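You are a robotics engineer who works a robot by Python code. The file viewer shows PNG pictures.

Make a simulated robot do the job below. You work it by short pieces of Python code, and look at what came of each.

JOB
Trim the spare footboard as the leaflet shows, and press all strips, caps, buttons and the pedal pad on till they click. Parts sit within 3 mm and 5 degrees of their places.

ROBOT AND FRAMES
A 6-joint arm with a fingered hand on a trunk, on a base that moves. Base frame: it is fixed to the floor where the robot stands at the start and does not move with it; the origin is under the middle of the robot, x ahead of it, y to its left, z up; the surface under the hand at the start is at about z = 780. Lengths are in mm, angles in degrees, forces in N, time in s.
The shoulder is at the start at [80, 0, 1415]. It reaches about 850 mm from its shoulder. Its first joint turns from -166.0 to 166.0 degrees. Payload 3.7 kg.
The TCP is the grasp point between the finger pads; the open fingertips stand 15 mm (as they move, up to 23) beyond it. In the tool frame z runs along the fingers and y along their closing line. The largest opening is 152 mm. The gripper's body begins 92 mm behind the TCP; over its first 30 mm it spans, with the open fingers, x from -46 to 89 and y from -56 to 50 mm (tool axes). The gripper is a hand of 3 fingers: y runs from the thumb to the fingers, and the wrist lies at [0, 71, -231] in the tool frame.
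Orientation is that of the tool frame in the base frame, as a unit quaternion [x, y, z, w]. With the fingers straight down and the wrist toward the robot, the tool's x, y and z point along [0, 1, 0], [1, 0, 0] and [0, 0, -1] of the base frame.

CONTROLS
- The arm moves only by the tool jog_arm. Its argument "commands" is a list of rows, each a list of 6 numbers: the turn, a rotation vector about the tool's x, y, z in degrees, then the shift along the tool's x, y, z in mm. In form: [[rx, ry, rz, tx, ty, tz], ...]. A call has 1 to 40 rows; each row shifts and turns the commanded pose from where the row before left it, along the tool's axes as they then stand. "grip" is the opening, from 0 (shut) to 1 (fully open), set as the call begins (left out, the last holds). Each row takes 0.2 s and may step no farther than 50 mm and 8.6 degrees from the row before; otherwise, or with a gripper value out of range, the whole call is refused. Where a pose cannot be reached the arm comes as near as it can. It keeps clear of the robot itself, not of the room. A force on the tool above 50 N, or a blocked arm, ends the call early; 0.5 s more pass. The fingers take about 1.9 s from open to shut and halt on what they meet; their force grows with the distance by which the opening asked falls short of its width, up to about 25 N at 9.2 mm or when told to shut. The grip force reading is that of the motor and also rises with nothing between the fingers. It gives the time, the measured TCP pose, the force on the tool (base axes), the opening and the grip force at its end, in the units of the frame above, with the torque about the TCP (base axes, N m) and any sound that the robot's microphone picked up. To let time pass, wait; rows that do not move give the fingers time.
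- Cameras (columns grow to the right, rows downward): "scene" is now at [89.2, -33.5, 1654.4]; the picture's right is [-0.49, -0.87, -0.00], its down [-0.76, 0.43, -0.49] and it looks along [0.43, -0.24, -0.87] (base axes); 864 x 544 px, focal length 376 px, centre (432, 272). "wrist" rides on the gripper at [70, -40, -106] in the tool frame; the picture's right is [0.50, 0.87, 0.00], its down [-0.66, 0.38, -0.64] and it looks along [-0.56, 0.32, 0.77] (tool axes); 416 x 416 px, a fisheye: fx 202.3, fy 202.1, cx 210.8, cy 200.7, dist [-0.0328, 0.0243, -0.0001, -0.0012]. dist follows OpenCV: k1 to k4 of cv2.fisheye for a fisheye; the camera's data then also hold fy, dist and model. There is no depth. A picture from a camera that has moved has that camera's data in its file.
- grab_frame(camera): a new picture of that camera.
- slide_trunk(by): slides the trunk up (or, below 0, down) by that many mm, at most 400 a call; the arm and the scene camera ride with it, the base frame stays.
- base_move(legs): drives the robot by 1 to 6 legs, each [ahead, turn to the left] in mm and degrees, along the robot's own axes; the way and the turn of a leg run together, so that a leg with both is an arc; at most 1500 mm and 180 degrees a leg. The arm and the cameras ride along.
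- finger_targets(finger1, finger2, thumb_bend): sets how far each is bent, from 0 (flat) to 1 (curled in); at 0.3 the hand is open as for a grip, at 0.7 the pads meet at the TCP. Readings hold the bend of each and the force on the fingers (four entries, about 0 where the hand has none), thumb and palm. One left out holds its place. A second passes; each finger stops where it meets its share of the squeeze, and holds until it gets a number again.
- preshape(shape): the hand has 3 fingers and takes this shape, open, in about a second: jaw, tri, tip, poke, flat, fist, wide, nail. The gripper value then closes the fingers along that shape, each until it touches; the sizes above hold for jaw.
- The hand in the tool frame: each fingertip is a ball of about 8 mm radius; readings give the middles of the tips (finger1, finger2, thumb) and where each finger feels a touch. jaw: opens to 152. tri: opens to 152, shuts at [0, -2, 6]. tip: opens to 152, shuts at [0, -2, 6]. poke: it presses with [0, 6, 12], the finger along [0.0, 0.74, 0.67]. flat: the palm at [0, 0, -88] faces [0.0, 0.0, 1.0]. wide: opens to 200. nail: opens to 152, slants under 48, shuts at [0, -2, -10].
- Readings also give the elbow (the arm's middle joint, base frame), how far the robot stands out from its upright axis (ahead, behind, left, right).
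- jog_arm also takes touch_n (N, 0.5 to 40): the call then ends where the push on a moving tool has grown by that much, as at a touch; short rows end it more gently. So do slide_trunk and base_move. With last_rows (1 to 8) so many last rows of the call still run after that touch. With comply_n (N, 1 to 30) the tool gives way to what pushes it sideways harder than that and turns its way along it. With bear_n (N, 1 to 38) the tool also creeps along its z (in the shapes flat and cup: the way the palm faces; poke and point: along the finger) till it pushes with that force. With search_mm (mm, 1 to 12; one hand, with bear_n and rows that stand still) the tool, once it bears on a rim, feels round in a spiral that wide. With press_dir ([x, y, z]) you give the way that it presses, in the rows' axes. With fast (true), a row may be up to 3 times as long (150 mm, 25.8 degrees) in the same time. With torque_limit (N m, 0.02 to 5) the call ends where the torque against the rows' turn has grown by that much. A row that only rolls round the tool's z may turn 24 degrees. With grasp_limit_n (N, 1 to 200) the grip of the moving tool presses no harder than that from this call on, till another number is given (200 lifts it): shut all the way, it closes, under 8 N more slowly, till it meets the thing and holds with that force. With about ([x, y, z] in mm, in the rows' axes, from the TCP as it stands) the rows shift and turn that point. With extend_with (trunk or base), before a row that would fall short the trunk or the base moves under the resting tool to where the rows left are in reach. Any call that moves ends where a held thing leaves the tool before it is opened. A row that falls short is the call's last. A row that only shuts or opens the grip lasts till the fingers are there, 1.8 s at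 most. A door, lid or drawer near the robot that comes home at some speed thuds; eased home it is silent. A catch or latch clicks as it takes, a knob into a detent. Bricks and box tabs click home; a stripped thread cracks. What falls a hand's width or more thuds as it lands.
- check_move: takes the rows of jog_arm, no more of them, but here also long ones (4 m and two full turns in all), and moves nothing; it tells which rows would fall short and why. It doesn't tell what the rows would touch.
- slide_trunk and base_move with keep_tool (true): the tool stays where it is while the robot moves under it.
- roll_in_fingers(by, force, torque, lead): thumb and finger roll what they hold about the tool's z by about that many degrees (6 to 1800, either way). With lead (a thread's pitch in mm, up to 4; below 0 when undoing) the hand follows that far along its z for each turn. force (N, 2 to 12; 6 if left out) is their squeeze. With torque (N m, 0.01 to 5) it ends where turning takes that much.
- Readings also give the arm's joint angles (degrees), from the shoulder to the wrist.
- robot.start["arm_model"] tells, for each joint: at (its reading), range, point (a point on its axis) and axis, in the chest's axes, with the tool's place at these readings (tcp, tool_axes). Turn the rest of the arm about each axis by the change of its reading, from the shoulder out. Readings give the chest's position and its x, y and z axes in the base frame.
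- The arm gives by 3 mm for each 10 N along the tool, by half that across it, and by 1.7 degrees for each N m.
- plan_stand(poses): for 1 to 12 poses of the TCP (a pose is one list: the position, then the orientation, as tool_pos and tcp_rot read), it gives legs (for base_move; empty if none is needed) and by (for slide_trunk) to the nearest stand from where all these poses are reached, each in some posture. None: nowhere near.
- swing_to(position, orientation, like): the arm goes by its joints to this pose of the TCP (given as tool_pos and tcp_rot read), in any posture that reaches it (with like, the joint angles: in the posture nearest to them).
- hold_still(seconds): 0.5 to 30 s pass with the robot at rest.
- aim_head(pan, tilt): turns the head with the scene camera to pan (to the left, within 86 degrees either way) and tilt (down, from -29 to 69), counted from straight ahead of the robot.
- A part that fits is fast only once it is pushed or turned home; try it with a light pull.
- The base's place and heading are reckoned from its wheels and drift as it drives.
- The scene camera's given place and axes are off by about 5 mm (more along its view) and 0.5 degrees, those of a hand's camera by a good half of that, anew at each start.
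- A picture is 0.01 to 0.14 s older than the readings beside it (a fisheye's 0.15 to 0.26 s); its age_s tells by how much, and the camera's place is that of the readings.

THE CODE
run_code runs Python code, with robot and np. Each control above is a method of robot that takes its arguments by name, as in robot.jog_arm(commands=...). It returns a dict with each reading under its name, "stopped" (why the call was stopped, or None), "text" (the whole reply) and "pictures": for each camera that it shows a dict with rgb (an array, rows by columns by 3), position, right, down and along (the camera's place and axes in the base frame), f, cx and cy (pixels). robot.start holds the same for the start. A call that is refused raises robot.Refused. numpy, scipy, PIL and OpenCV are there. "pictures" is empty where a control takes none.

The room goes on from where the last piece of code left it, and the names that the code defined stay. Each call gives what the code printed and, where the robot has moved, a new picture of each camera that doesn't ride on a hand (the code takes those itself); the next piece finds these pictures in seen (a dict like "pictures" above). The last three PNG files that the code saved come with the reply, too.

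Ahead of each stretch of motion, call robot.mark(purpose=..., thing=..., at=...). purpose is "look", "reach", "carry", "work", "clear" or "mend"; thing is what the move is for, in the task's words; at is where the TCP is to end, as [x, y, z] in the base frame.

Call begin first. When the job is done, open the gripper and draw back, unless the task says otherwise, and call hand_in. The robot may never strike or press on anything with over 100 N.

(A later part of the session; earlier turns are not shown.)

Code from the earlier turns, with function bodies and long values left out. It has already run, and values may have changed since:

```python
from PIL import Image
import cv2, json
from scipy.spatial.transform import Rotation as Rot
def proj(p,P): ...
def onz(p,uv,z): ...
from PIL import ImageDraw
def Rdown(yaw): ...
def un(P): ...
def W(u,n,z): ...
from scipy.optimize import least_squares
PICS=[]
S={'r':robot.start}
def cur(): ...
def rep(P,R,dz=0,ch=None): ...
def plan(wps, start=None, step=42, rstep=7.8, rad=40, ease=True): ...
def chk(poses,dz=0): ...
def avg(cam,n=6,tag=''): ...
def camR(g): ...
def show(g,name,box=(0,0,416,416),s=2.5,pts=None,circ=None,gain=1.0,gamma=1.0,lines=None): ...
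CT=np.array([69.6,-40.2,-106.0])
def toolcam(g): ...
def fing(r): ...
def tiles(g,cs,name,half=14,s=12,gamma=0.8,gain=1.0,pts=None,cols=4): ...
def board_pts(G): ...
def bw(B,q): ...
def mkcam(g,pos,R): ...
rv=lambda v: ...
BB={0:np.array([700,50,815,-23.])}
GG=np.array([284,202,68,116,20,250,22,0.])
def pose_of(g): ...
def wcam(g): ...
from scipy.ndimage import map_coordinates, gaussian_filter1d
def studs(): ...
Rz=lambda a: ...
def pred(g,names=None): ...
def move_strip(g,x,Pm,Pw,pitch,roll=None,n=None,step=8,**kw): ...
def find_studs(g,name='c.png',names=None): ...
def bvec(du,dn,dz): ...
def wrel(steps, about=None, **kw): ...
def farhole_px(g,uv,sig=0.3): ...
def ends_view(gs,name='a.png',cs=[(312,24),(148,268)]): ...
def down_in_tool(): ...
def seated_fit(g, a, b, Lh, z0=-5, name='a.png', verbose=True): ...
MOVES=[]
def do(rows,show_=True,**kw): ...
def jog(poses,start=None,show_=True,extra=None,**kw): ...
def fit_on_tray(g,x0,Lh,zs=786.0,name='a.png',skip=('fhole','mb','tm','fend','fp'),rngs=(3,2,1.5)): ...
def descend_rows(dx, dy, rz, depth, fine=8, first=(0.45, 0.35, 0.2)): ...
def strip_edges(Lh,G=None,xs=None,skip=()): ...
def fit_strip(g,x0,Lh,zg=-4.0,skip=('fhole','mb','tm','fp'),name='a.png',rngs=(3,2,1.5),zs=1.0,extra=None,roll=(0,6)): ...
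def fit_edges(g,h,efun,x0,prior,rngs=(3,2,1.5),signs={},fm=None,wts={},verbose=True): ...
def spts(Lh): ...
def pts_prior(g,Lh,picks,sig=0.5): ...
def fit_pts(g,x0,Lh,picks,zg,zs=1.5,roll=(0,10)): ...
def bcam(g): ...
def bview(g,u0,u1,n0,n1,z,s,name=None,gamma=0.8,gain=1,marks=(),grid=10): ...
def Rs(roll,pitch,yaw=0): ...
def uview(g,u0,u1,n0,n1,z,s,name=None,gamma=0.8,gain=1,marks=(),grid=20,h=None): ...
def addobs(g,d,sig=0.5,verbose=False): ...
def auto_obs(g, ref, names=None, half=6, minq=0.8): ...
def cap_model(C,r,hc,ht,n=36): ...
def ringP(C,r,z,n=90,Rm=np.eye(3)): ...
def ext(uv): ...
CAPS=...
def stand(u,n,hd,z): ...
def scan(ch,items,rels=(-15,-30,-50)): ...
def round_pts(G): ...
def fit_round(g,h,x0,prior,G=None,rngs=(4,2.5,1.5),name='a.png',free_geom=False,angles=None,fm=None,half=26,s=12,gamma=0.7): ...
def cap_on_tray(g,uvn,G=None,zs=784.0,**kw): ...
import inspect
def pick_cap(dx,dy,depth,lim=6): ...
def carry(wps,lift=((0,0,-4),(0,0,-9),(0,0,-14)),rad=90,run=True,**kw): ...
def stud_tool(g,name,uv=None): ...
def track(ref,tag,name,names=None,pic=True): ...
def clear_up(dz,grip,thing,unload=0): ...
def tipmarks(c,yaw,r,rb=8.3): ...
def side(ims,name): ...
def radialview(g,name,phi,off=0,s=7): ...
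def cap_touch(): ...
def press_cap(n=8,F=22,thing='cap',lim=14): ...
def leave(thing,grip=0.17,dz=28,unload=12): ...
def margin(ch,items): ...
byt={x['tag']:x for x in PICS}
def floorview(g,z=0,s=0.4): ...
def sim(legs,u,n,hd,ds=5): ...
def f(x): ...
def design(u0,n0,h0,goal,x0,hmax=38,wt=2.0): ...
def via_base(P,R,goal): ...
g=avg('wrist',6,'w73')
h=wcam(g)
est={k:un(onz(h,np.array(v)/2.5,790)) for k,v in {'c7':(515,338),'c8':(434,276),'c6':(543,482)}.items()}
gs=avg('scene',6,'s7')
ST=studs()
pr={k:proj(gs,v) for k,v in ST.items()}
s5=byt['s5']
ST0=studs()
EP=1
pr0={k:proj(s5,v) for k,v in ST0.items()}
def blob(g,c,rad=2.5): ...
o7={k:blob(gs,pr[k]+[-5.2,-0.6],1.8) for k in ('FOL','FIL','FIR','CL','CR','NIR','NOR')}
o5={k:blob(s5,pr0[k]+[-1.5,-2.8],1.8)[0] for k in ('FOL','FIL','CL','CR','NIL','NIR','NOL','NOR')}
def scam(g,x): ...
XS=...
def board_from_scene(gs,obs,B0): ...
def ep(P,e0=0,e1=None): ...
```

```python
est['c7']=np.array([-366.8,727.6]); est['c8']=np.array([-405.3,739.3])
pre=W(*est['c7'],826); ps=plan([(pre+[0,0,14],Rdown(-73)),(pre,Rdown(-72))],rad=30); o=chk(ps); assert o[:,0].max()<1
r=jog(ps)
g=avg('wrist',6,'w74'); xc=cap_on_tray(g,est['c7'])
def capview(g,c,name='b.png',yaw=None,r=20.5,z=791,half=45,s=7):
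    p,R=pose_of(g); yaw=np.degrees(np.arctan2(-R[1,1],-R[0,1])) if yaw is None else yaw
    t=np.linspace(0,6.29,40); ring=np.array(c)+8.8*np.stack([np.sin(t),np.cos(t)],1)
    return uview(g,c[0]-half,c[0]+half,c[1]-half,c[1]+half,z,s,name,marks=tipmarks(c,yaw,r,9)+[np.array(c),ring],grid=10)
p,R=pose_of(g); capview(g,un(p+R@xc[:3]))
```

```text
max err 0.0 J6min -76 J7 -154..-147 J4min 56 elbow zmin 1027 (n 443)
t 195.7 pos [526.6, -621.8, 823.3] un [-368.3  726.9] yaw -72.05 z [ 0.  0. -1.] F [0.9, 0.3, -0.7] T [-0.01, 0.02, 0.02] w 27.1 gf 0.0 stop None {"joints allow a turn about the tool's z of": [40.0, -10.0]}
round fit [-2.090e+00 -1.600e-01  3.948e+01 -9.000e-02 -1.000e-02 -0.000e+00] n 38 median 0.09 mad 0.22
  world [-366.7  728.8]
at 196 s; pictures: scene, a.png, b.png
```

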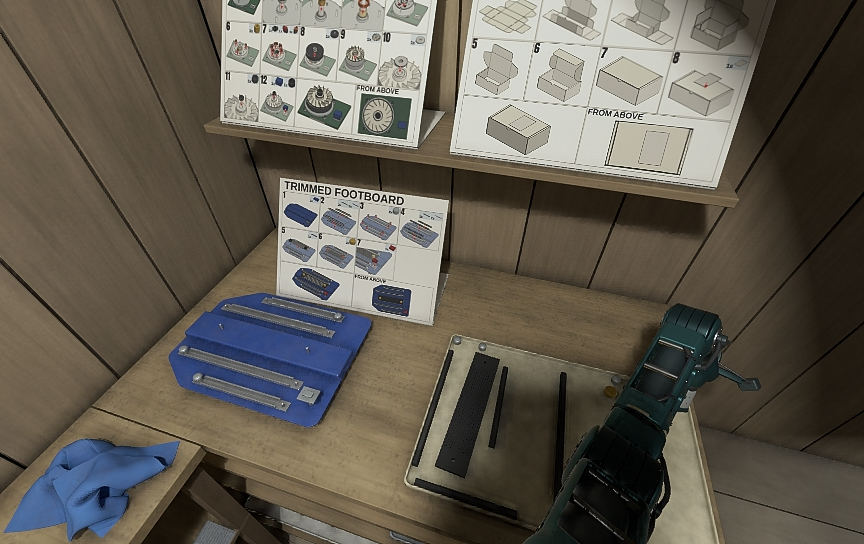

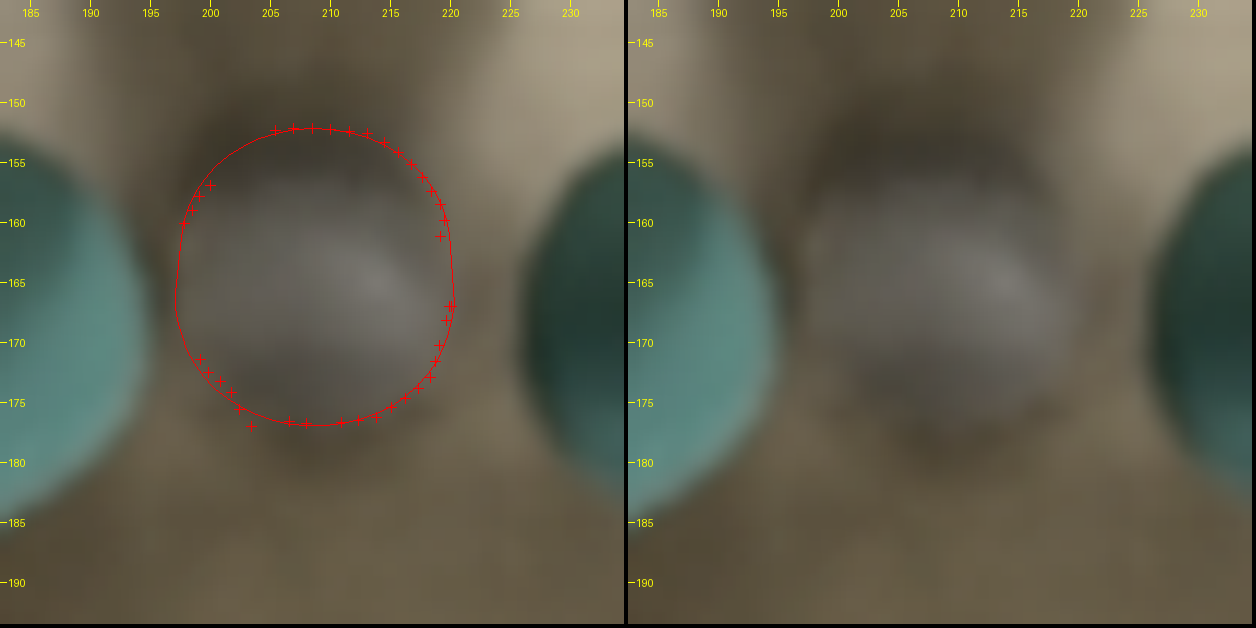

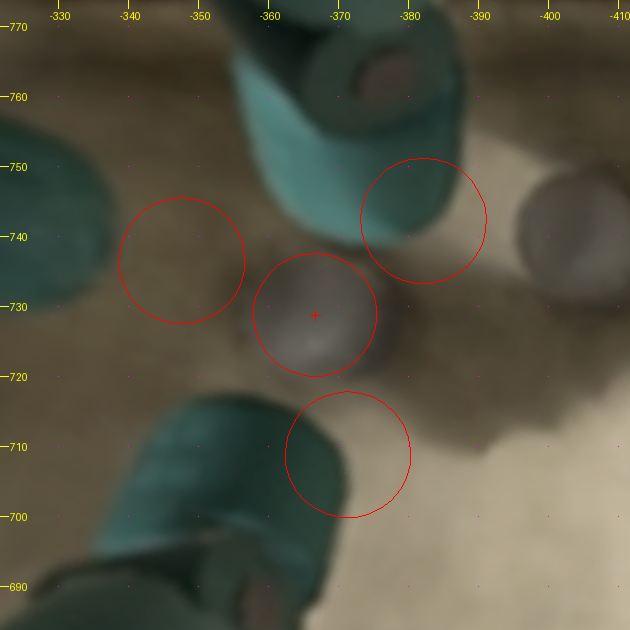

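```python
import re
def chain(i0,i1,x):
    m=MOVES[i0]; p=np.array(m['before']['tool_pos'])+x[:3]; R=rv(x[3:6])@Rot.from_quat(m['before']['tcp_rot']).as_matrix(); out=[]
    for i in range(i0,i1):
        m=MOVES[i]; rows=m['rows']; st=m['after']['stopped']; pa=np.array(m['after']['tool_pos'])
        k=int(re.search(r'row (\d+)',st).group(1)) if st and 'row' in st else len(rows)
        for row in rows[:k]:
            p=p+R@np.array(row[3:]); R=R@rv(np.array(row[:3]))
        F=m['after']['wrist_force'][2]
        if st or 'bear_n' in m['kw']: p=p+R[:,2]*((p[2]-pa[2])+0.66*max(F,0))
        Rm=Rot.from_quat(m['after']['tcp_rot']).as_matrix()
        out.append((i,pa-p,np.degrees(Rot.from_matrix(Rm@R.T).as_rotvec()),F,p.copy(),R.copy()))
    return out
iB=[i for i,m in enumerate(MOVES) if abs(m['before']['robot x, y, heading'][2]+23.6)>1][0]
i0=[i for i,m in enumerate(MOVES) if m['before']['time']>=123.5][0]; print(i0,iB,len(MOVES))
def res(x): 
    o=chain(i0,iB,x); return np.concatenate([np.r_[a[1][:2],a[1][2]*0.3,a[2]*5] for a in o if abs(a[3])<3])
x=least_squares(res,np.zeros(6)).x; print(x.round(2))
for a in chain(i0,iB,x):
    m=MOVES[a[0]]; dq=np.array(m['after']['joint angles'])-m['before']['joint angles']
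    print(a[0],un(a[4]).round(0),'e(u,n,z)',np.r_[un(a[1]),a[1][2]].round(1),'F',a[3],'n',len(m['rows']),list(m['kw']),'dq',dq[[0,1,3,4,5]].round(1))
```

```text
29 62 63
[ 0.57 -0.61 -5.05  0.03  0.02  0.1 ]
29 [-85. 491.] e(u,n,z) [ 0.3 -0.8  0.5] F 0.7 n 4 ['grip', 'grasp_limit_n', 'bear_n'] dq [ 0.   0.   0.  -0.1  0.1]
30 [-85. 491.] e(u,n,z) [ 1.   0.3 -0.2] F 0.6 n 4 [] dq [-0.3  3.3  4.1 -0.6 -6.9]
31 [525. 496.] e(u,n,z) [ 1.2  1.1 -1.5] F 0.1 n 18 [] dq [-87.2  38.7 -63.8 -19.8  -7.3]
32 [524. 495.] e(u,n,z) [ 1.3  0.8 -0.9] F -0.9 n 3 [] dq [ 0.  -0.9 -1.   0.5  1.4]
33 [523. 496.] e(u,n,z) [-0.1 -0.8  0.9] F 1.4 n 11 ['touch_n'] dq [ 0.1 -0.6 -0.4  0.2  0.8]
34 [525. 498.] e(u,n,z) [ 1.4 -1.8  0.4] F 0.6 n 7 ['bear_n'] dq [ 0.   0.3 -1.6  0.3  0.9]
35 [525. 498.] e(u,n,z) [ 1.6 -0.5  5.9] F 8.9 n 6 ['bear_n'] dq [ 0.  -0.1 -0.6  0.1  0.8]
36 [525. 498.] e(u,n,z) [ 2.  -0.2 14.8] F 22.4 n 8 ['bear_n', 'grasp_limit_n', 'grip'] dq [-0.1  0.1 -1.2  0.1  0.9]
37 [525. 498.] e(u,n,z) [ 3.  -0.3  5.2] F 5.0 n 6 ['grasp_limit_n', 'grip'] dq [ 0.  -0.2  1.3 -0.1 -0.9]
38 [525. 498.] e(u,n,z) [ 1.4 -0.8  3.6] F 4.1 n 5 [] dq [ 0.1  0.3  0.7 -0.2 -0.9]
39 [525. 498.] e(u,n,z) [-0.1 -1.4  2.5] F 0.6 n 2 ['grip'] dq [ 0.1  0.9  3.3 -0.9 -3.1]
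40 [-78. 524.] e(u,n,z) [ 0.3 -0.3  2.9] F 0.8 n 18 [] dq [ 84.  -34.9  57.   18.7   9.1]
41 [-80. 523.] e(u,n,z) [1.  0.3 0.5] F 0.7 n 11 ['touch_n'] dq [ 0.1 -2.9 -3.3  0.3  5.6]
42 [-80. 523.] e(u,n,z) [ 1.2 -0.9  0.7] F 1.0 n 4 ['grip', 'grasp_limit_n', 'bear_n'] dq [0.1 0.  0.2 0.1 0. ]
43 [605. 543.] e(u,n,z) [ 0.6 -1.5 -2.1] F -0.1 n 22 [] dq [-80.6  45.3 -70.1   2.7  24.9]
44 [606. 547.] e(u,n,z) [-0.3  1.1  0.1] F 0.2 n 3 [] dq [ 0.3  0.2 -2.9 -0.3  2.8]
45 [605. 546.] e(u,n,z) [-0.5 -0.   3.7] F 5.6 n 7 ['bear_n'] dq [-0.1 -0.3 -1.2 -0.3  1.5]
46 [605. 546.] e(u,n,z) [ 0.6  0.3 14.1] F 21.4 n 7 ['bear_n', 'grasp_limit_n', 'grip'] dq [ 0.   0.3 -1.7 -0.4  1.5]
47 [605. 546.] e(u,n,z) [ 0.2 -0.4  1.9] F -0.2 n 2 ['grip'] dq [-0.1  0.3  5.9  1.1 -6.2]
48 [-82. 744.] e(u,n,z) [-0.   2.4 -0.8] F 1.0 n 20 [] dq [ 74.9 -12.4  19.2   8.   -3.4]
49 [-82. 741.] e(u,n,z) [-1.9  0.9  1. ] F 1.5 n 10 ['touch_n'] dq [ 0.3 -2.2 -1.6 -0.2  3.9]
50 [-82. 741.] e(u,n,z) [0.1 0.5 0.7] F 1.1 n 4 ['grip', 'grasp_limit_n', 'bear_n'] dq [-0.1 -0.1  0.2  0.  -0.1]
51 [-79. 745.] e(u,n,z) [-0.7 -0.8  0.8] F 2.0 n 3 ['grip'] dq [-0.5  0.6 -1.2 -0.4  0.5]
52 [-76. 750.] e(u,n,z) [-2.1  0.3  0.2] F 0.4 n 3 [] dq [-1.6  2.  -3.6 -7.2 -1.8]
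53 [-76. 750.] e(u,n,z) [-1.6  0.1  1.4] F 1.8 n 1 [] dq [-0.1 -0.2  0.2 -0.1  0.1]
54 [-76. 750.] e(u,n,z) [-0.9  0.1  2. ] F 3.1 n 4 ['grip', 'grasp_limit_n', 'bear_n'] dq [-0.1  0.  -0.1  0.   0.1]
55 [328. 731.] e(u,n,z) [-1.2 -0.1  2.1] F -0.6 n 15 [] dq [-43.    7.2  -3.5 -12.  -14.2]
56 [328. 729.] e(u,n,z) [ 0.5 -0.7  1.4] F 0.0 n 3 [] dq [-0.2 -0.9 -1.7 -0.2  2. ]
57 [326. 730.] e(u,n,z) [-0.4 -0.5  0.1] F 0.2 n 7 ['bear_n'] dq [ 0.2 -0.3 -0.7  0.1  1.1]
58 [326. 730.] e(u,n,z) [ 0.4 -1.1 14.9] F 22.6 n 8 ['bear_n', 'grasp_limit_n', 'grip'] dq [-0.1  0.1 -2.2 -0.4  2.1]
59 [326. 730.] e(u,n,z) [ 0.8 -0.1  6.7] F 4.9 n 2 [] dq [-0.1 -0.1  1.1  0.1 -1.2]
60 [326. 730.] e(u,n,z) [0.3 1.6 1.4] F 1.0 n 3 ['grip'] dq [ 0.   1.9  5.   0.4 -5.8]
61 [-81. 774.] e(u,n,z) [-0.9  0.6  1.2] F -0.1 n 12 [] dq [42.6  1.5 -1.2  9.1  7.9]
at 196 s; pictures: none, as the robot has not moved
```

```python
def cmdpose(i0=29,gain=0.18,verbose=False):
    m=MOVES[i0]; p=np.array(m['before']['tool_pos'])+[0.57,-0.61,0]; R=Rot.from_quat(m['before']['tcp_rot']).as_matrix(); last=m['before']
    def ride(p,R,a,b):
        if np.abs(np.array(a['robot x, y, heading'])-b['robot x, y, heading']).max()>0.5 or abs(a['chest position'][2]-b['chest position'][2])>5:
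            # base or trunk moved: keep the last error, turned along
            Ra=Rot.from_quat(a['tcp_rot']).as_matrix(); Rb=Rot.from_quat(b['tcp_rot']).as_matrix(); Q=Rb@Ra.T
            return np.array(b['tool_pos'])+Q@(p-a['tool_pos']),Q@R
        return p,R
    for m in MOVES[i0:]:
        p,R=ride(p,R,last,m['before']); rows=m['rows']; st=m['after']['stopped']; pa=np.array(m['after']['tool_pos'])
        k=int(re.search(r'row (\d+)',st).group(1)) if st and re.search(r'row (\d+)',st) else len(rows)
        for row in rows[:k]: p=p+R@np.array(row[3:]); R=R@rv(np.array(row[:3]))
        Fv=np.array(m['after']['wrist_force']); F=Fv[2]
        if st or 'bear_n' in m['kw']: p=p+R[:,2]*((p[2]-pa[2])+0.66*max(F,0))
        Rm=Rot.from_quat(m['after']['tcp_rot']).as_matrix()
        if np.linalg.norm(Fv)<3:
            e=pa-p; p=p+e*[gain,gain,0.5]; R=rv(np.degrees(Rot.from_matrix(Rm@R.T).as_rotvec())*0.3)@R
        last=m['after']
    p,R=ride(p,R,last,S['r'])
    return p,R
def aim(g,Ptool,hold=(0,0)):
    # lateral step (tool axes) that brings the commanded pose of the held point onto a point seen at Ptool in picture g
    p,R=pose_of(g); T=p+R@np.asarray(Ptool,float); pc,Rc=cmdpose(); d=Rc.T@(T-pc)
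    print('seen',np.round(Ptool,1),'from commanded',d.round(1)); return d-np.array([hold[0],hold[1],0])
d=aim(g,xc[:3])
r=pick_cap(d[0],d[1],d[2]-15.5+2)
g=avg('wrist',4,'w75'); xc=cap_on_tray(g,(-366.7,728.8))
```

```text
seen [-2.1 -0.2 39.5] from commanded [-1.  -0.9 40.6]
t 198.1 pos [529.4, -622.7, 800.2] un [-368.   729.8] yaw -71.81 z [ 0.  0. -1.] F [0.6, 0.2, 0.8] T [0.01, 0.01, -0.02] w 26.2 gf 0.0 stop stopped in row 10: the force on the tool changed by as much as was asked; the commanded pose now lies on the row's line, as far along as the tool got {'touch': [[16.8, 9.9, 15.9], [-17.2, 9.5, 15.5], None], "joints allow a turn about the tool's z of": [40.0, -10.0], 'stopped in row 10': "the force on the tool changed by as much as was asked; the commanded pose now lies on the row's line, as far along as the tool got"}
round fit [-1.57  1.99 16.02 -0.04 -0.    0.  ] n 40 median -0.07 mad 0.28
  world [-365.   729.5]
at 198 s; pictures: scene, a.png
```

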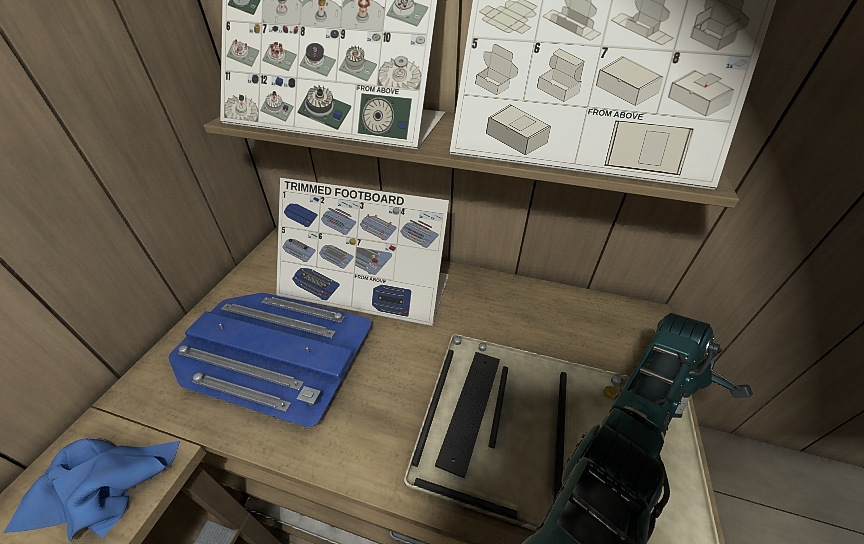

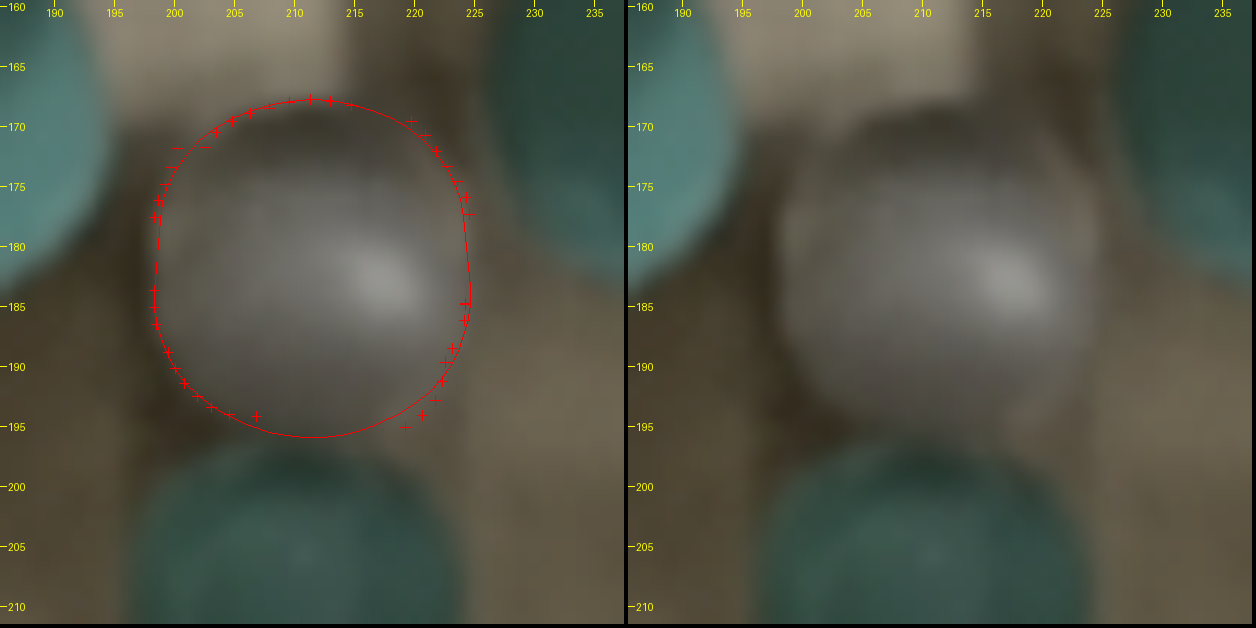

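```python
def shut_cap(dx=0,dy=0,tag=''):
    r=do([[0,0,0,dx,dy,0]]+[[0]*6]*3,grip=0,grasp_limit_n=5,bear_n=2); fing(r)
    if all(t is not None for t in r.get('touch',[None])): print('cap in hand',cap_touch().round(1))
    g=avg('wrist',4,tag); show(g,'b.png',box=(150,100,280,230),s=5,gamma=0.7); return r
r=shut_cap(-0.5,0.8,'w76')
ST=studs(); tgt=ST['NIR'].copy(); tgt[2]=816+16+17.5
wps=[(W(-250,715,850),Rdown(-62)),(W(30,650,872),Rdown(-28)),(W(250,562,878),Rdown(0)),(tgt+[0,0,20],Rdown(6.5)),(tgt,Rdown(7))]
carry(wps,run=False); print(rep(tgt,Rdown(8.5)),rep(tgt-[0,0,42],Rdown(8.5)))
```

```text
t 199.7 pos [529.3, -622.0, 800.0] un [-367.4  729.4] yaw -71.81 z [ 0.  0. -1.] F [0.7, -0.1, 1.8] T [-0.01, 0.01, 0.01] w 16.4 gf 5.4 stop None {'mean force': [-0.04, -0.08, 0.78], 'touch': [[7.9, 3.6, 6.9], [-6.7, 3.8, 7.5], [-0.3, -10.3, 7.3]], "joints allow a turn about the tool's z of": [40.0, -10.0]}
   tips [[13.2, 6.8, 6.0], [-12.0, 7.8, 4.9], [0.7, -16.6, 6.0]] ff [4.3, 4.4, 0.0, 0.1, 3.8, 0.1] bend [0.67, 0.68, 0.65]
cap in hand [ 0.5 -1.4]
max err 0.0 J6min -97 J7 -164..-153 J4min 52 elbow zmin 942 (n 374)
[[-348, 727, 831], [-314, 723, 837], [-275, 717, 844], [-235, 710, 850], [-196, 702, 854], [-156, 693, 857], [-117, 684, 860], [-78, 675, 864], [-38, 666, 867], [1, 655, 869], [39, 643, 871], [78, 630, 873], [115, 616, 874], [153, 601, 875], [191, 586, 876], [229, 571, 876], [267, 558, 876], [305, 546, 872], [331, 538, 863], [332, 538, 850]]
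[-64, 37, 84, -14, -83, -161] e0.0 elb [101, 333] z975 [-64, 34, 79, -14, -76, -159] e0.0 elb [92, 326] z965
at 200 s; pictures: scene, b.png
```

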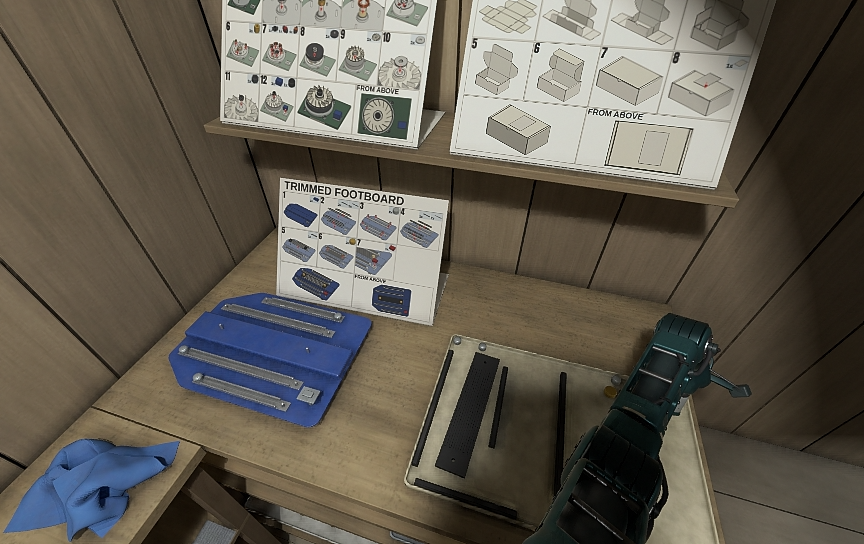

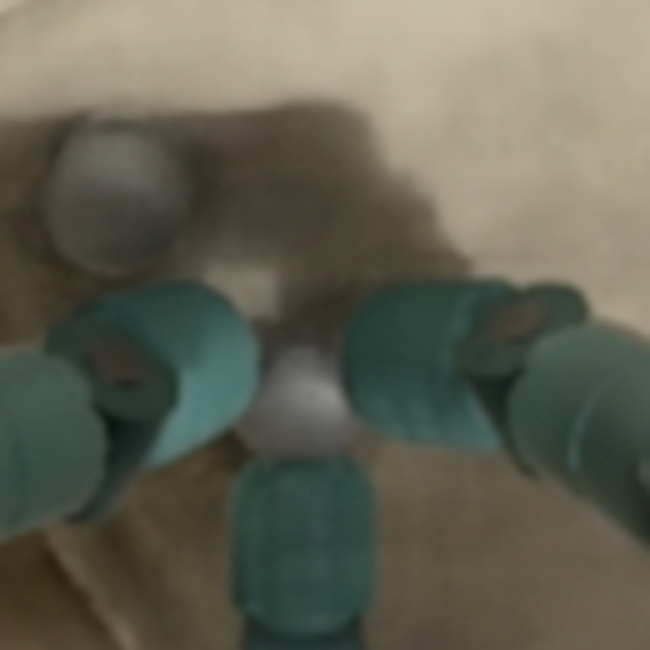

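```python
def carry(wps,lift=(4,9,14),rad=90,run=True,**kw):
    p0,R=cmdpose(); p,_=cur(); pre=[]; q=np.r_[p0[:2],p[2]]
    for l in lift: q=q+np.array([0,0,l]); pre.append((q.copy(),R))
    ps=plan(wps,start=(q,R),rad=rad)
    o=chk(pre+ps); print([un(a).round().astype(int).tolist()+[round(a[2])] for a,b in ps])
    if run:
        assert o[:,0].max()<1.0
        r=jog(pre+ps,start=(p0,R),**kw); fing(r); return r
def goto(wps,**kw): return carry(wps,lift=(),**kw)
hold=cap_touch(); tgt=ST['NIR']-Rdown(9)@np.r_[hold,0]; tgt[2]=816+16+17.5
robot.mark(purpose='carry',thing='cap',at=[float(v) for v in (tgt-[0,0,26]).round(0)])
wps=[(W(-250,715,850),Rdown(-62)),(W(30,650,872),Rdown(-28)),(W(250,562,880),Rdown(2)),(tgt+[0,0,22],Rdown(9)),(tgt,Rdown(9))]
r=carry(wps)
g=avg('wrist',6,'w77'); show(g,'b.png',gamma=0.7,pts=list(pred(g).values())); find_studs(g)
```

```text
max err 0.0 J6min -97 J7 -165..-153 J4min 53 elbow zmin 942 (n 374)
[[-347, 727, 831], [-313, 723, 838], [-273, 717, 845], [-234, 710, 850], [-194, 702, 854], [-155, 693, 857], [-116, 684, 861], [-76, 675, 864], [-37, 665, 867], [2, 655, 869], [41, 643, 872], [79, 630, 874], [117, 615, 875], [155, 600, 877], [192, 585, 878], [230, 571, 878], [268, 557, 877], [306, 544, 874], [331, 536, 863], [332, 536, 850]]
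t 200.8 pos [530.7, -621.1, 815.3] un [-366.   730.4] yaw -71.81 z [ 0.  0. -1.] F [-0.1, 0.2, -0.6] T [-0.02, 0.01, -0.04] w 5.9 gf 0.1 stop stopped in row 4: the held thing left the tool; the commanded pose is now the measured one {"joints allow a turn about the tool's z of": [40.0, -10.0], 'stopped in row 4': 'the held thing left the tool; the commanded pose is now the measured one'}
   tips [[9.4, 4.9, 5.6], [-8.6, 5.7, 5.6], [0.5, -12.4, 6.2]] ff [0.0, 0.0, 0.0, 0.1, 0.0, 0.0] bend [0.69, 0.69, 0.68]
{'FIR': [290.5, 337.7], 'CL': [305.3, 345.5]}
at 201 s; pictures: scene, b.png, c.png
```

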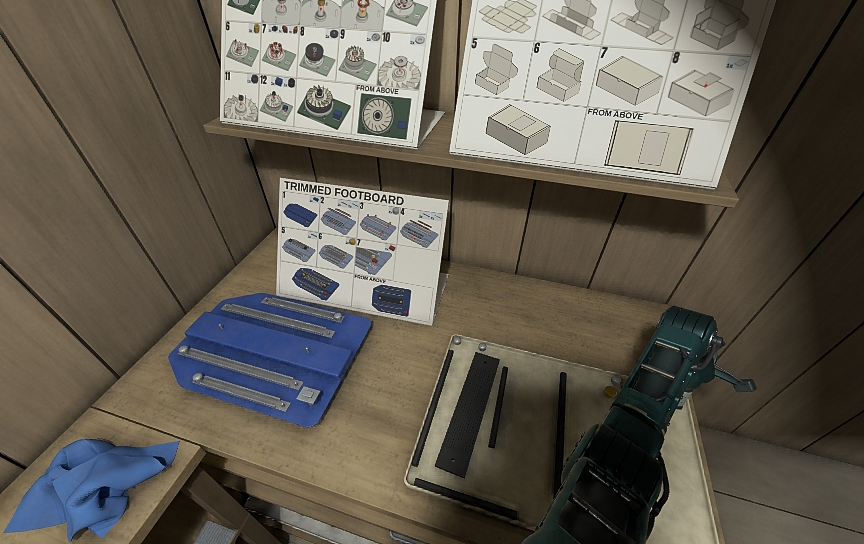

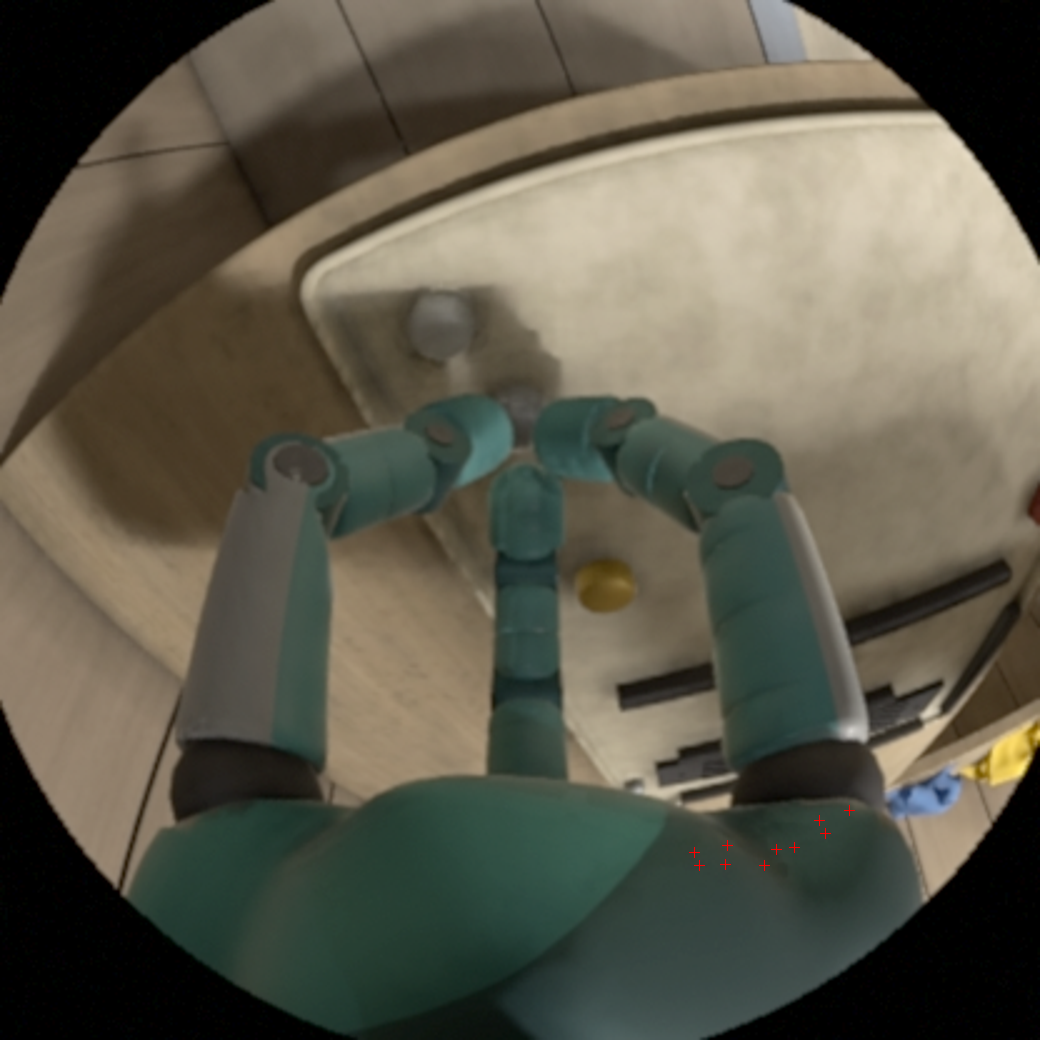

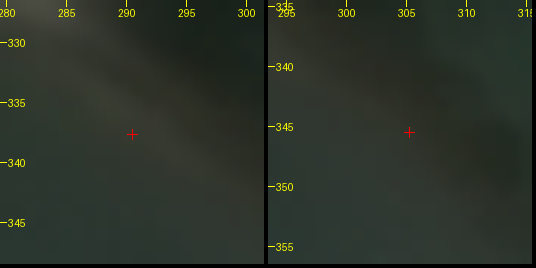

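```python
def radialview(g,name,phi,off=0,s=7,z1=25):
    h=toolcam(g); rs=np.arange(-10,90,1/s); zs=np.arange(-75,z1,1/s); Rr,Zz=np.meshgrid(rs,zs)
    e=np.array([np.cos(np.radians(phi)),np.sin(np.radians(phi)),0]); t=np.array([-e[1],e[0],0]); t=t*np.sign(t@CT)
    uv=proj(h,Rr[...,None]*e+off*t+Zz[...,None]*np.array([0,0,1.])).astype(np.float32)
    im=cv2.remap(g['rgb'],uv[...,0],uv[...,1],cv2.INTER_CUBIC); I=Image.fromarray(np.clip(255*(im/255.)**0.7,0,255).astype(np.uint8)); d=ImageDraw.Draw(I)
    for r_ in range(-10,90,10):
        d.text(((r_+10)*s,2),str(r_),fill=(255,255,0))
        for z in range(-70,z1,10): d.ellipse([(r_+10)*s-1,(z+75)*s-1,(r_+10)*s+1,(z+75)*s+1],fill=(255,0,255))
    for z in range(-70,z1,10): d.text((2,(z+75)*s),str(z),fill=(255,255,0))
    if name: I.save(name)
    return I
for i in (10,11,13,14,25,26): print(i,PICS[i]['tag'],PICS[i]['tips'])
for m in MOVES[:16]:
    a=m['after']; print(a['time'],a['shape'],a['tool_pos'],'w',a['gripper_width'],'tips',a['fingertips'],'touch',a.get('touch'),list(m['kw'].items()))
side([radialview(PICS[14],None,270,8),radialview(byt['w68'],None,270,8)],'a.png')
side([show(PICS[11],None,s=1.8,gamma=0.7),show(PICS[14],None,s=1.8,gamma=0.7)],'b.png')
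```

```text
10 preL1 [[20.2, 10.7, -10.2], [-20.2, 10.5, -10.3], [0.2, -22.5, -10.1]]
11 touchL1 [[25.6, 15.0, -10.7], [-26.6, 16.0, -10.1], [0.2, -30.0, -10.2]]
13 closedL1 [[13.0, 7.0, -10.7], [-15.2, 9.1, -12.3], [-0.4, -24.6, -9.8]]
14 liftL1 [[12.4, 6.6, -10.5], [-14.3, 8.2, -12.4], [-0.4, -24.6, -9.8]]
25 boardJ [[25.2, 13.5, -9.5], [-24.3, 14.4, -9.9], [-0.1, -28.2, -10.0]]
26 press1 [[5.9, 3.0, -8.3], [-5.6, 3.6, -9.8], [0.6, -6.7, -10.0]]
48.5 nail [786.6, 146.8, 864.1] w 0.0 tips [[5.8, 3.8, -8.8], [-6.4, 2.7, -10.2], [-0.2, -7.1, -9.4]] touch None []
54.1 tip [425.0, -544.6, 833.1] w 44.2 tips [[25.4, 14.7, 6.8], [-26.3, 15.3, 6.4], [0.4, -30.5, 6.7]] touch None [('grip', 0.29)]
56.3 tip [431.3, -538.1, 799.9] w 44.3 tips [[25.4, 14.7, 6.8], [-26.3, 15.3, 6.4], [0.4, -30.5, 6.7]] touch [None, [-24.9, 14.5, 16.2], None] [('touch_n', 2.5)]
58.2 tip [431.0, -538.2, 799.8] w 24.8 tips [[13.8, 7.8, 3.8], [-12.9, 6.9, 5.7], [0.5, -24.8, 6.1]] touch [[13.9, 0.7, 6.9], [-12.8, 0.1, 7.8], [-0.9, -18.1, 7.0]] [('grip', 0), ('grasp_limit_n', 10)]
59.7 tip [431.3, -536.6, 839.4] w 22.5 tips [[10.3, 6.1, 1.8], [-8.1, 4.8, 4.3], [-0.5, -23.7, 6.9]] touch [[8.9, -0.1, 11.3], [-8.3, -0.8, 12.6], [-0.8, -19.4, 6.8]] []
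66.2 tip [672.3, 225.1, 847.1] w 21.9 tips [[10.3, 6.1, 1.8], [-7.5, 3.3, 5.1], [-0.5, -23.7, 6.9]] touch [[9.0, -0.5, 10.9], [-8.4, -0.4, 12.9], [0.1, -18.7, 6.5]] []
68.1 tip [675.0, 223.1, 835.1] w 22.4 tips [[10.3, 6.1, 1.8], [-8.2, 6.1, 4.7], [-0.5, -23.7, 6.9]] touch [[9.0, -0.1, 10.6], [-8.3, -1.7, 12.3], [-0.4, -19.3, 7.3]] []
70.4 tip [674.0, 221.0, 822.4] w 22.2 tips [[10.3, 6.1, 1.8], [-8.2, 6.1, 4.7], [-0.5, -23.7, 6.9]] touch [[10.4, -0.3, 11.1], [-8.8, -1.6, 12.4], [0.1, -19.4, 7.0]] [('about', [0, -12, 14]), ('touch_n', 3)]
71.8 tip [674.1, 221.1, 822.3] w 40.2 tips [[24.1, 14.1, 5.8], [-23.5, 13.4, 6.7], [0.4, -29.6, 6.3]] touch None [('grip', 0.265)]
76.4 tip [405.4, -475.6, 822.7] w 38.1 tips [[22.8, 12.7, 6.1], [-23.5, 13.4, 6.7], [0.3, -27.2, 6.3]] touch None [('grip', 0.25)]
78.6 tip [403.9, -472.2, 799.0] w 38.4 tips [[22.8, 12.7, 6.1], [-23.1, 13.9, 6.1], [0.3, -27.2, 6.3]] touch [None, None, [-0.8, -29.5, 14.7]] [('touch_n', 2.5)]
79.9 tip [402.6, -471.1, 799.6] w 24.7 tips [[13.9, 8.2, 6.8], [-19.9, 10.9, 5.1], [-0.6, -24.6, 7.0]] touch [[12.5, 3.5, 11.7], None, [-0.1, -17.4, 8.1]] [('grip', 0), ('grasp_limit_n', 7)]
81.2 tip [402.9, -471.8, 841.1] w 23.4 tips [[9.8, 6.0, 5.4], [-12.3, 6.5, 2.9], [0.1, -23.5, 5.4]] touch [[10.0, 1.3, 12.8], [-11.8, 1.9, 11.3], [-0.1, -16.3, 7.7]] []
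86.3 tip [831.2, 107.8, 851.0] w 22.1 tips [[9.8, 6.0, 5.4], [-12.3, 7.2, 4.2], [0.1, -23.5, 5.4]] touch [[10.2, 0.7, 14.1], [-11.6, 0.8, 12.5], [-0.5, -16.8, 8.0]] []
87.6 tip [831.8, 111.1, 839.6] w 22.2 tips [[9.8, 6.0, 5.4], [-12.3, 6.5, 2.7], [0.1, -23.5, 5.4]] touch [[10.1, -0.4, 14.2], [-12.9, 1.1, 12.7], [-0.6, -16.1, 8.2]] []
88.7 tip [829.4, 109.3, 834.1] w 21.9 tips [[9.8, 6.0, 5.4], [-12.3, 6.5, 2.7], [0.1, -23.5, 5.4]] touch [[10.2, 0.4, 13.7], [-12.6, 0.8, 12.1], [0.3, -17.1, 7.7]] []
at 201 s; pictures: a.png, b.png
```

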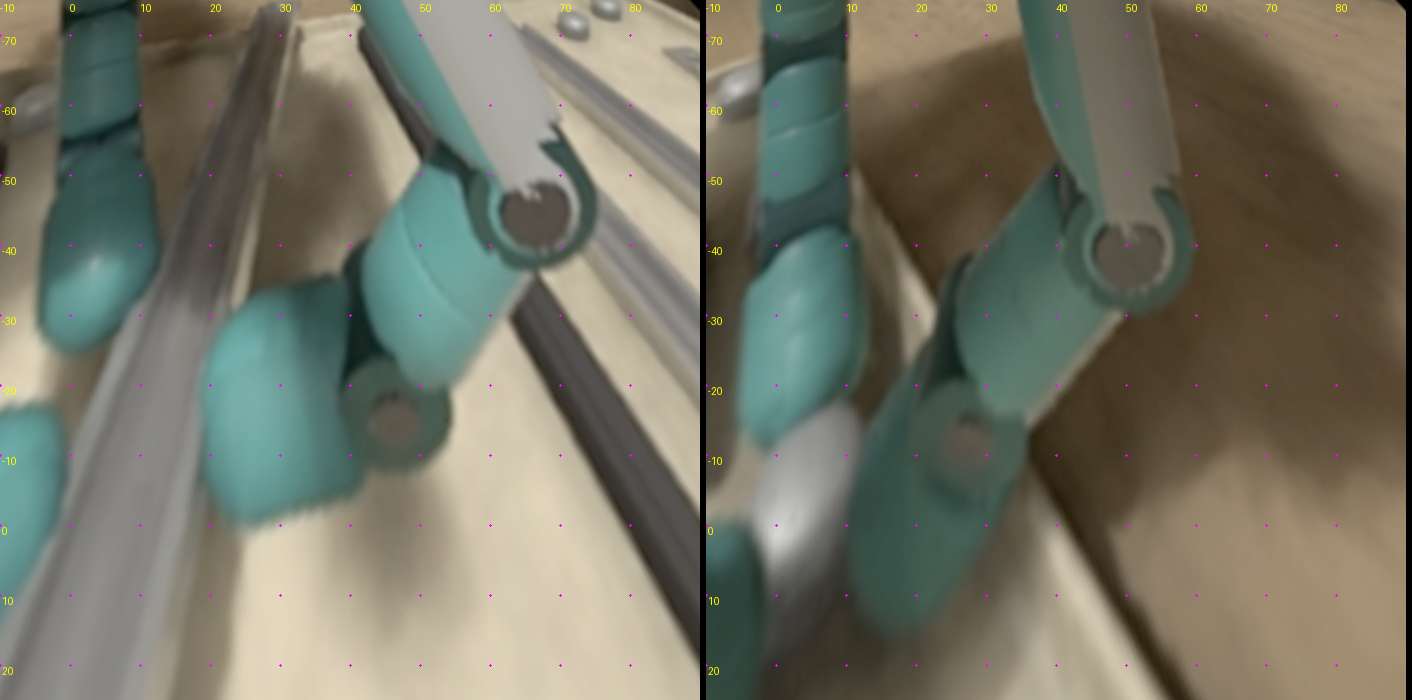

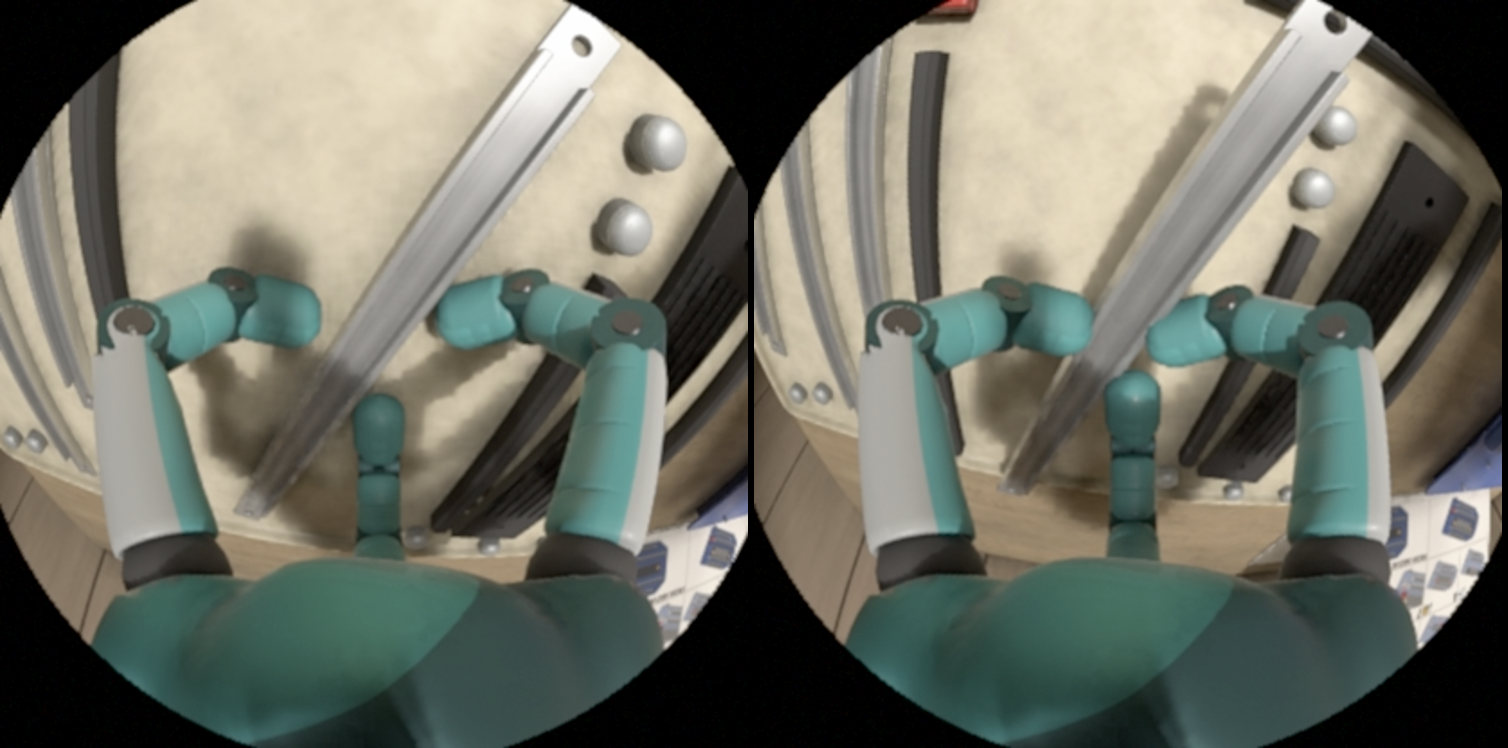

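```python
g=byt['w77'] if 'w77' in byt else PICS[-1]
xc=cap_on_tray(g,(-367.5,731)); d=aim(g,xc[:3]); print(cmdpose()[0],cur()[0])
```

```text
round fit [ 3.200e+00 -2.560e+00  3.149e+01 -2.000e-02  6.000e-02  0.000e+00] n 10 median 0.03 mad 0.16
  world [-369.5  729.1]
seen [ 3.2 -2.6 31.5] from commanded [ 11.7 -15.7  31.3]
[ 534.03751684 -605.14426234  815.30000034] [ 530.7 -621.1  815.3]
at 201 s; pictures: a.png
```

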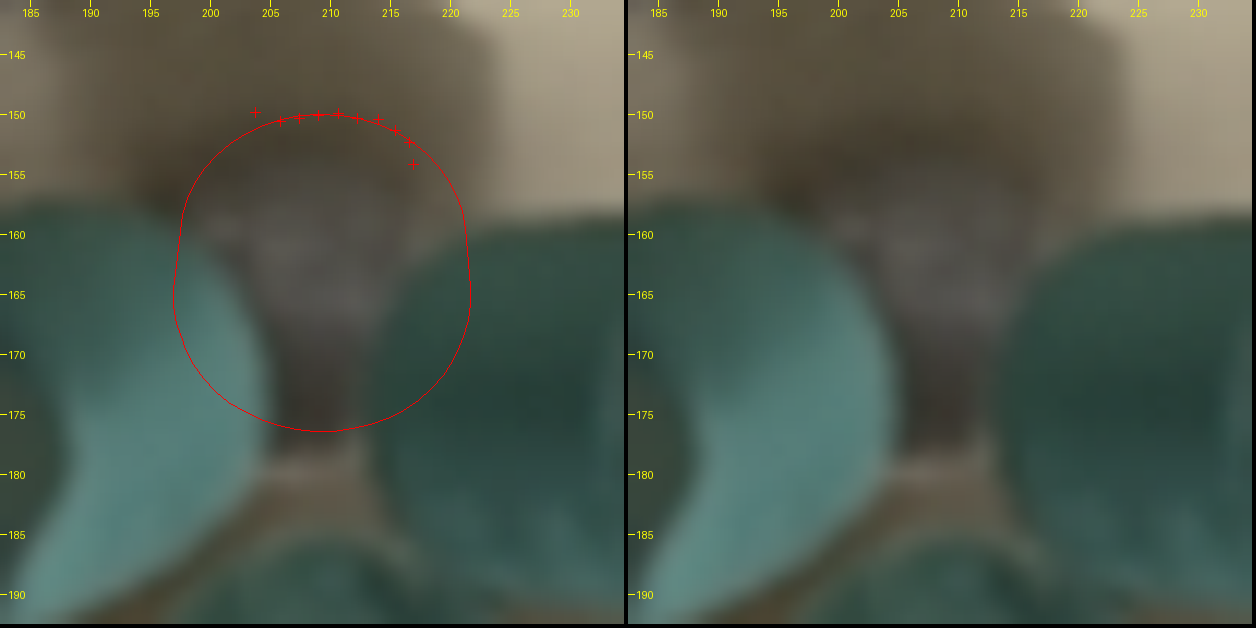

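```python
src=inspect.getsource(cmdpose).replace("        if np.linalg.norm(Fv)<3:","        if st and 'now the measured' in st: p=pa.copy(); R=Rm\n        if np.linalg.norm(Fv)<3:"); exec(src)
robot.mark(purpose='mend',thing='cap',at=[529,-622,800])
r=do([[0,0,0,0.7,-0.9,1],[0,0,0,0.5,-0.6,3],[0,0,0,0,0,4],[0,0,0,0,0,4]]+[[0,0,0,0,0,2]]*5,grip=0.16,touch_n=4); fing(r)
g=avg('wrist',4,'w78'); xc=cap_on_tray(g,(-367.8,730))
```

```text
t 203.1 pos [530.7, -623.8, 798.5] un [-368.5  731.4] yaw -71.81 z [ 0.  0. -1.] F [-0.2, 0.3, 0.1] T [0.01, 0.0, 0.0] w 24.6 gf 0.1 stop stopped in row 9: the force on the tool changed by as much as was asked; the commanded pose now lies on the row's line, as far along as the tool got {"joints allow a turn about the tool's z of": [40.0, -10.0], 'stopped in row 9': "the force on the tool changed by as much as was asked; the commanded pose now lies on the row's line, as far along as the tool got"}
   tips [[18.4, 9.8, 6.3], [-17.8, 10.5, 5.7], [-0.2, -20.4, 5.8]] ff [0.2, 0.1, 0.0, 0.0, 0.0, 0.0] bend [0.64, 0.64, 0.63]
round fit [-9.200e-01 -1.100e-01  1.505e+01  1.000e-02  3.000e-02  0.000e+00] n 36 median -0.00 mad 0.17
  world [-367.5  731.4]
at 203 s; pictures: scene, a.png
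```

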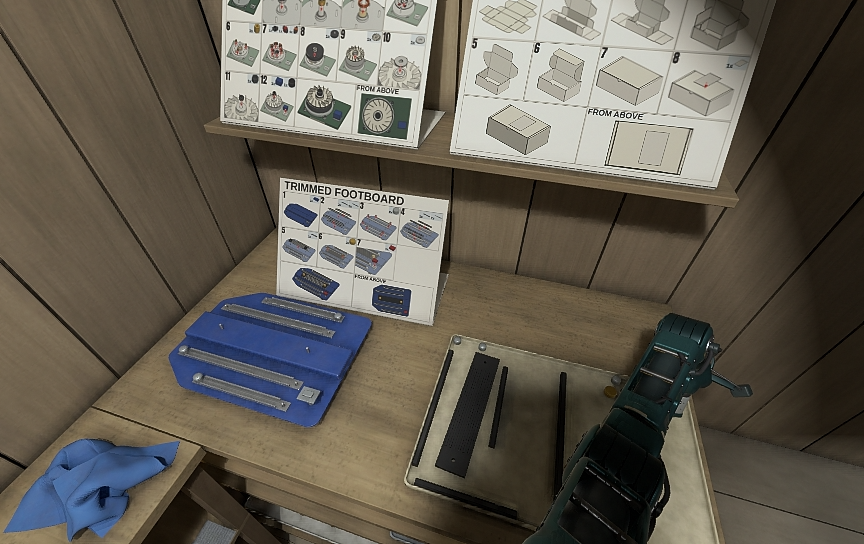

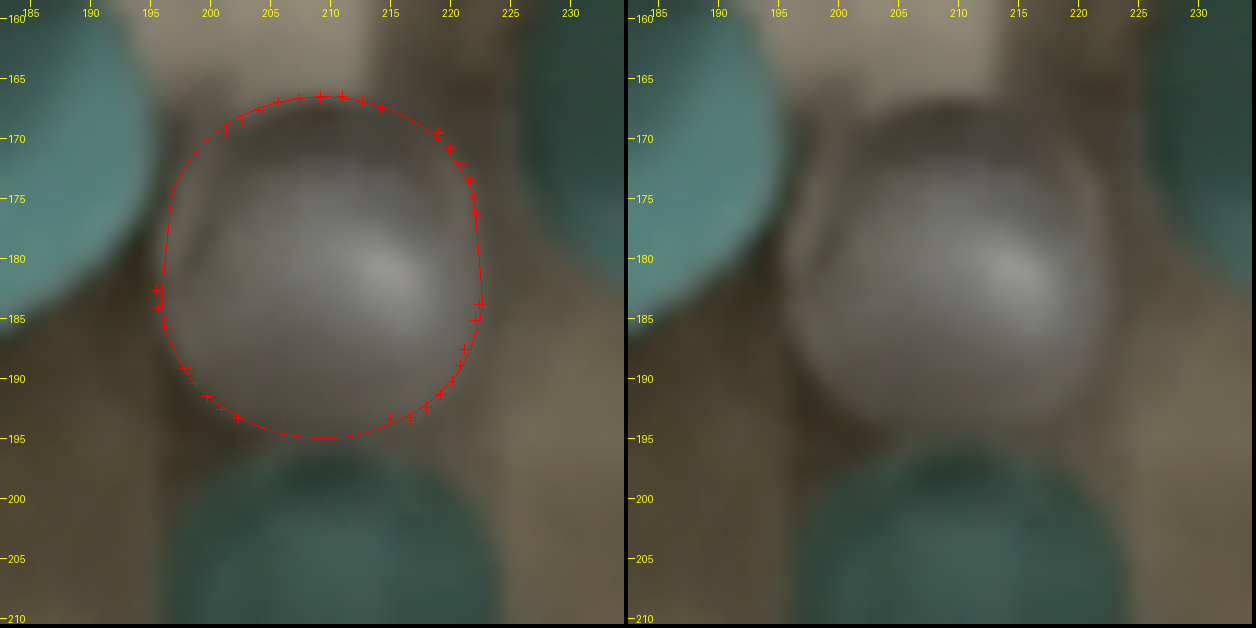

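```python
def shut_cap(dx=0,dy=0,tag='',pre=3.0,lim=5):
    r=do([[0,0,0,dx,dy,pre*0.6],[0,0,0,0,0,pre*0.4]]); fing(r)
    r=do([[0]*6]*4,grip=0,grasp_limit_n=lim,bear_n=4); fing(r)
    if all(t is not None for t in r.get('touch',[None])): print('cap in hand',cap_touch().round(1))
    g=avg('wrist',4,tag); show(g,'b.png',box=(150,100,280,230),s=5,gamma=0.7); return r
r=shut_cap(-0.4,0,'w79',pre=3.2)
```

```text
t 203.6 pos [531.1, -623.3, 798.3] un [-367.9  731.6] yaw -71.81 z [ 3.e-04 -2.e-03 -1.e+00] F [-1.4, -0.2, 6.2] T [0.06, 0.03, 0.02] w 24.7 gf 0.1 stop None {'touch': [[15.5, 11.4, 16.1], [-15.9, 9.9, 15.6], [0.2, -22.3, 16.2]], "joints allow a turn about the tool's z of": [30.0, -10.0]}
   tips [[18.4, 9.8, 6.3], [-17.6, 10.0, 6.7], [-0.2, -20.4, 5.8]] ff [3.2, 1.7, 0.0, 0.1, 0.3, 0.0] bend [0.64, 0.64, 0.63]
t 204.7 pos [531.1, -622.6, 798.3] un [-367.2  731.3] yaw -71.81 z [ 0.  0. -1.] F [-0.5, 0.5, 3.3] T [-0.04, 0.02, 0.01] w 15.3 gf 5.2 stop None {'mean force': [-0.12, -0.01, 4.48], 'touch': [[9.0, 5.3, 9.0], [-8.2, 4.7, 6.6], [0.4, -9.5, 10.0]], "joints allow a turn about the tool's z of": [30.0, -10.0]}
   tips [[12.8, 8.1, 5.9], [-12.8, 8.4, 6.0], [-0.4, -15.4, 6.1]] ff [5.0, 4.4, 0.0, 0.1, 5.1, 0.0] bend [0.67, 0.67, 0.66]
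cap in hand [0.6 0.3]
at 205 s; pictures: scene, b.png
```

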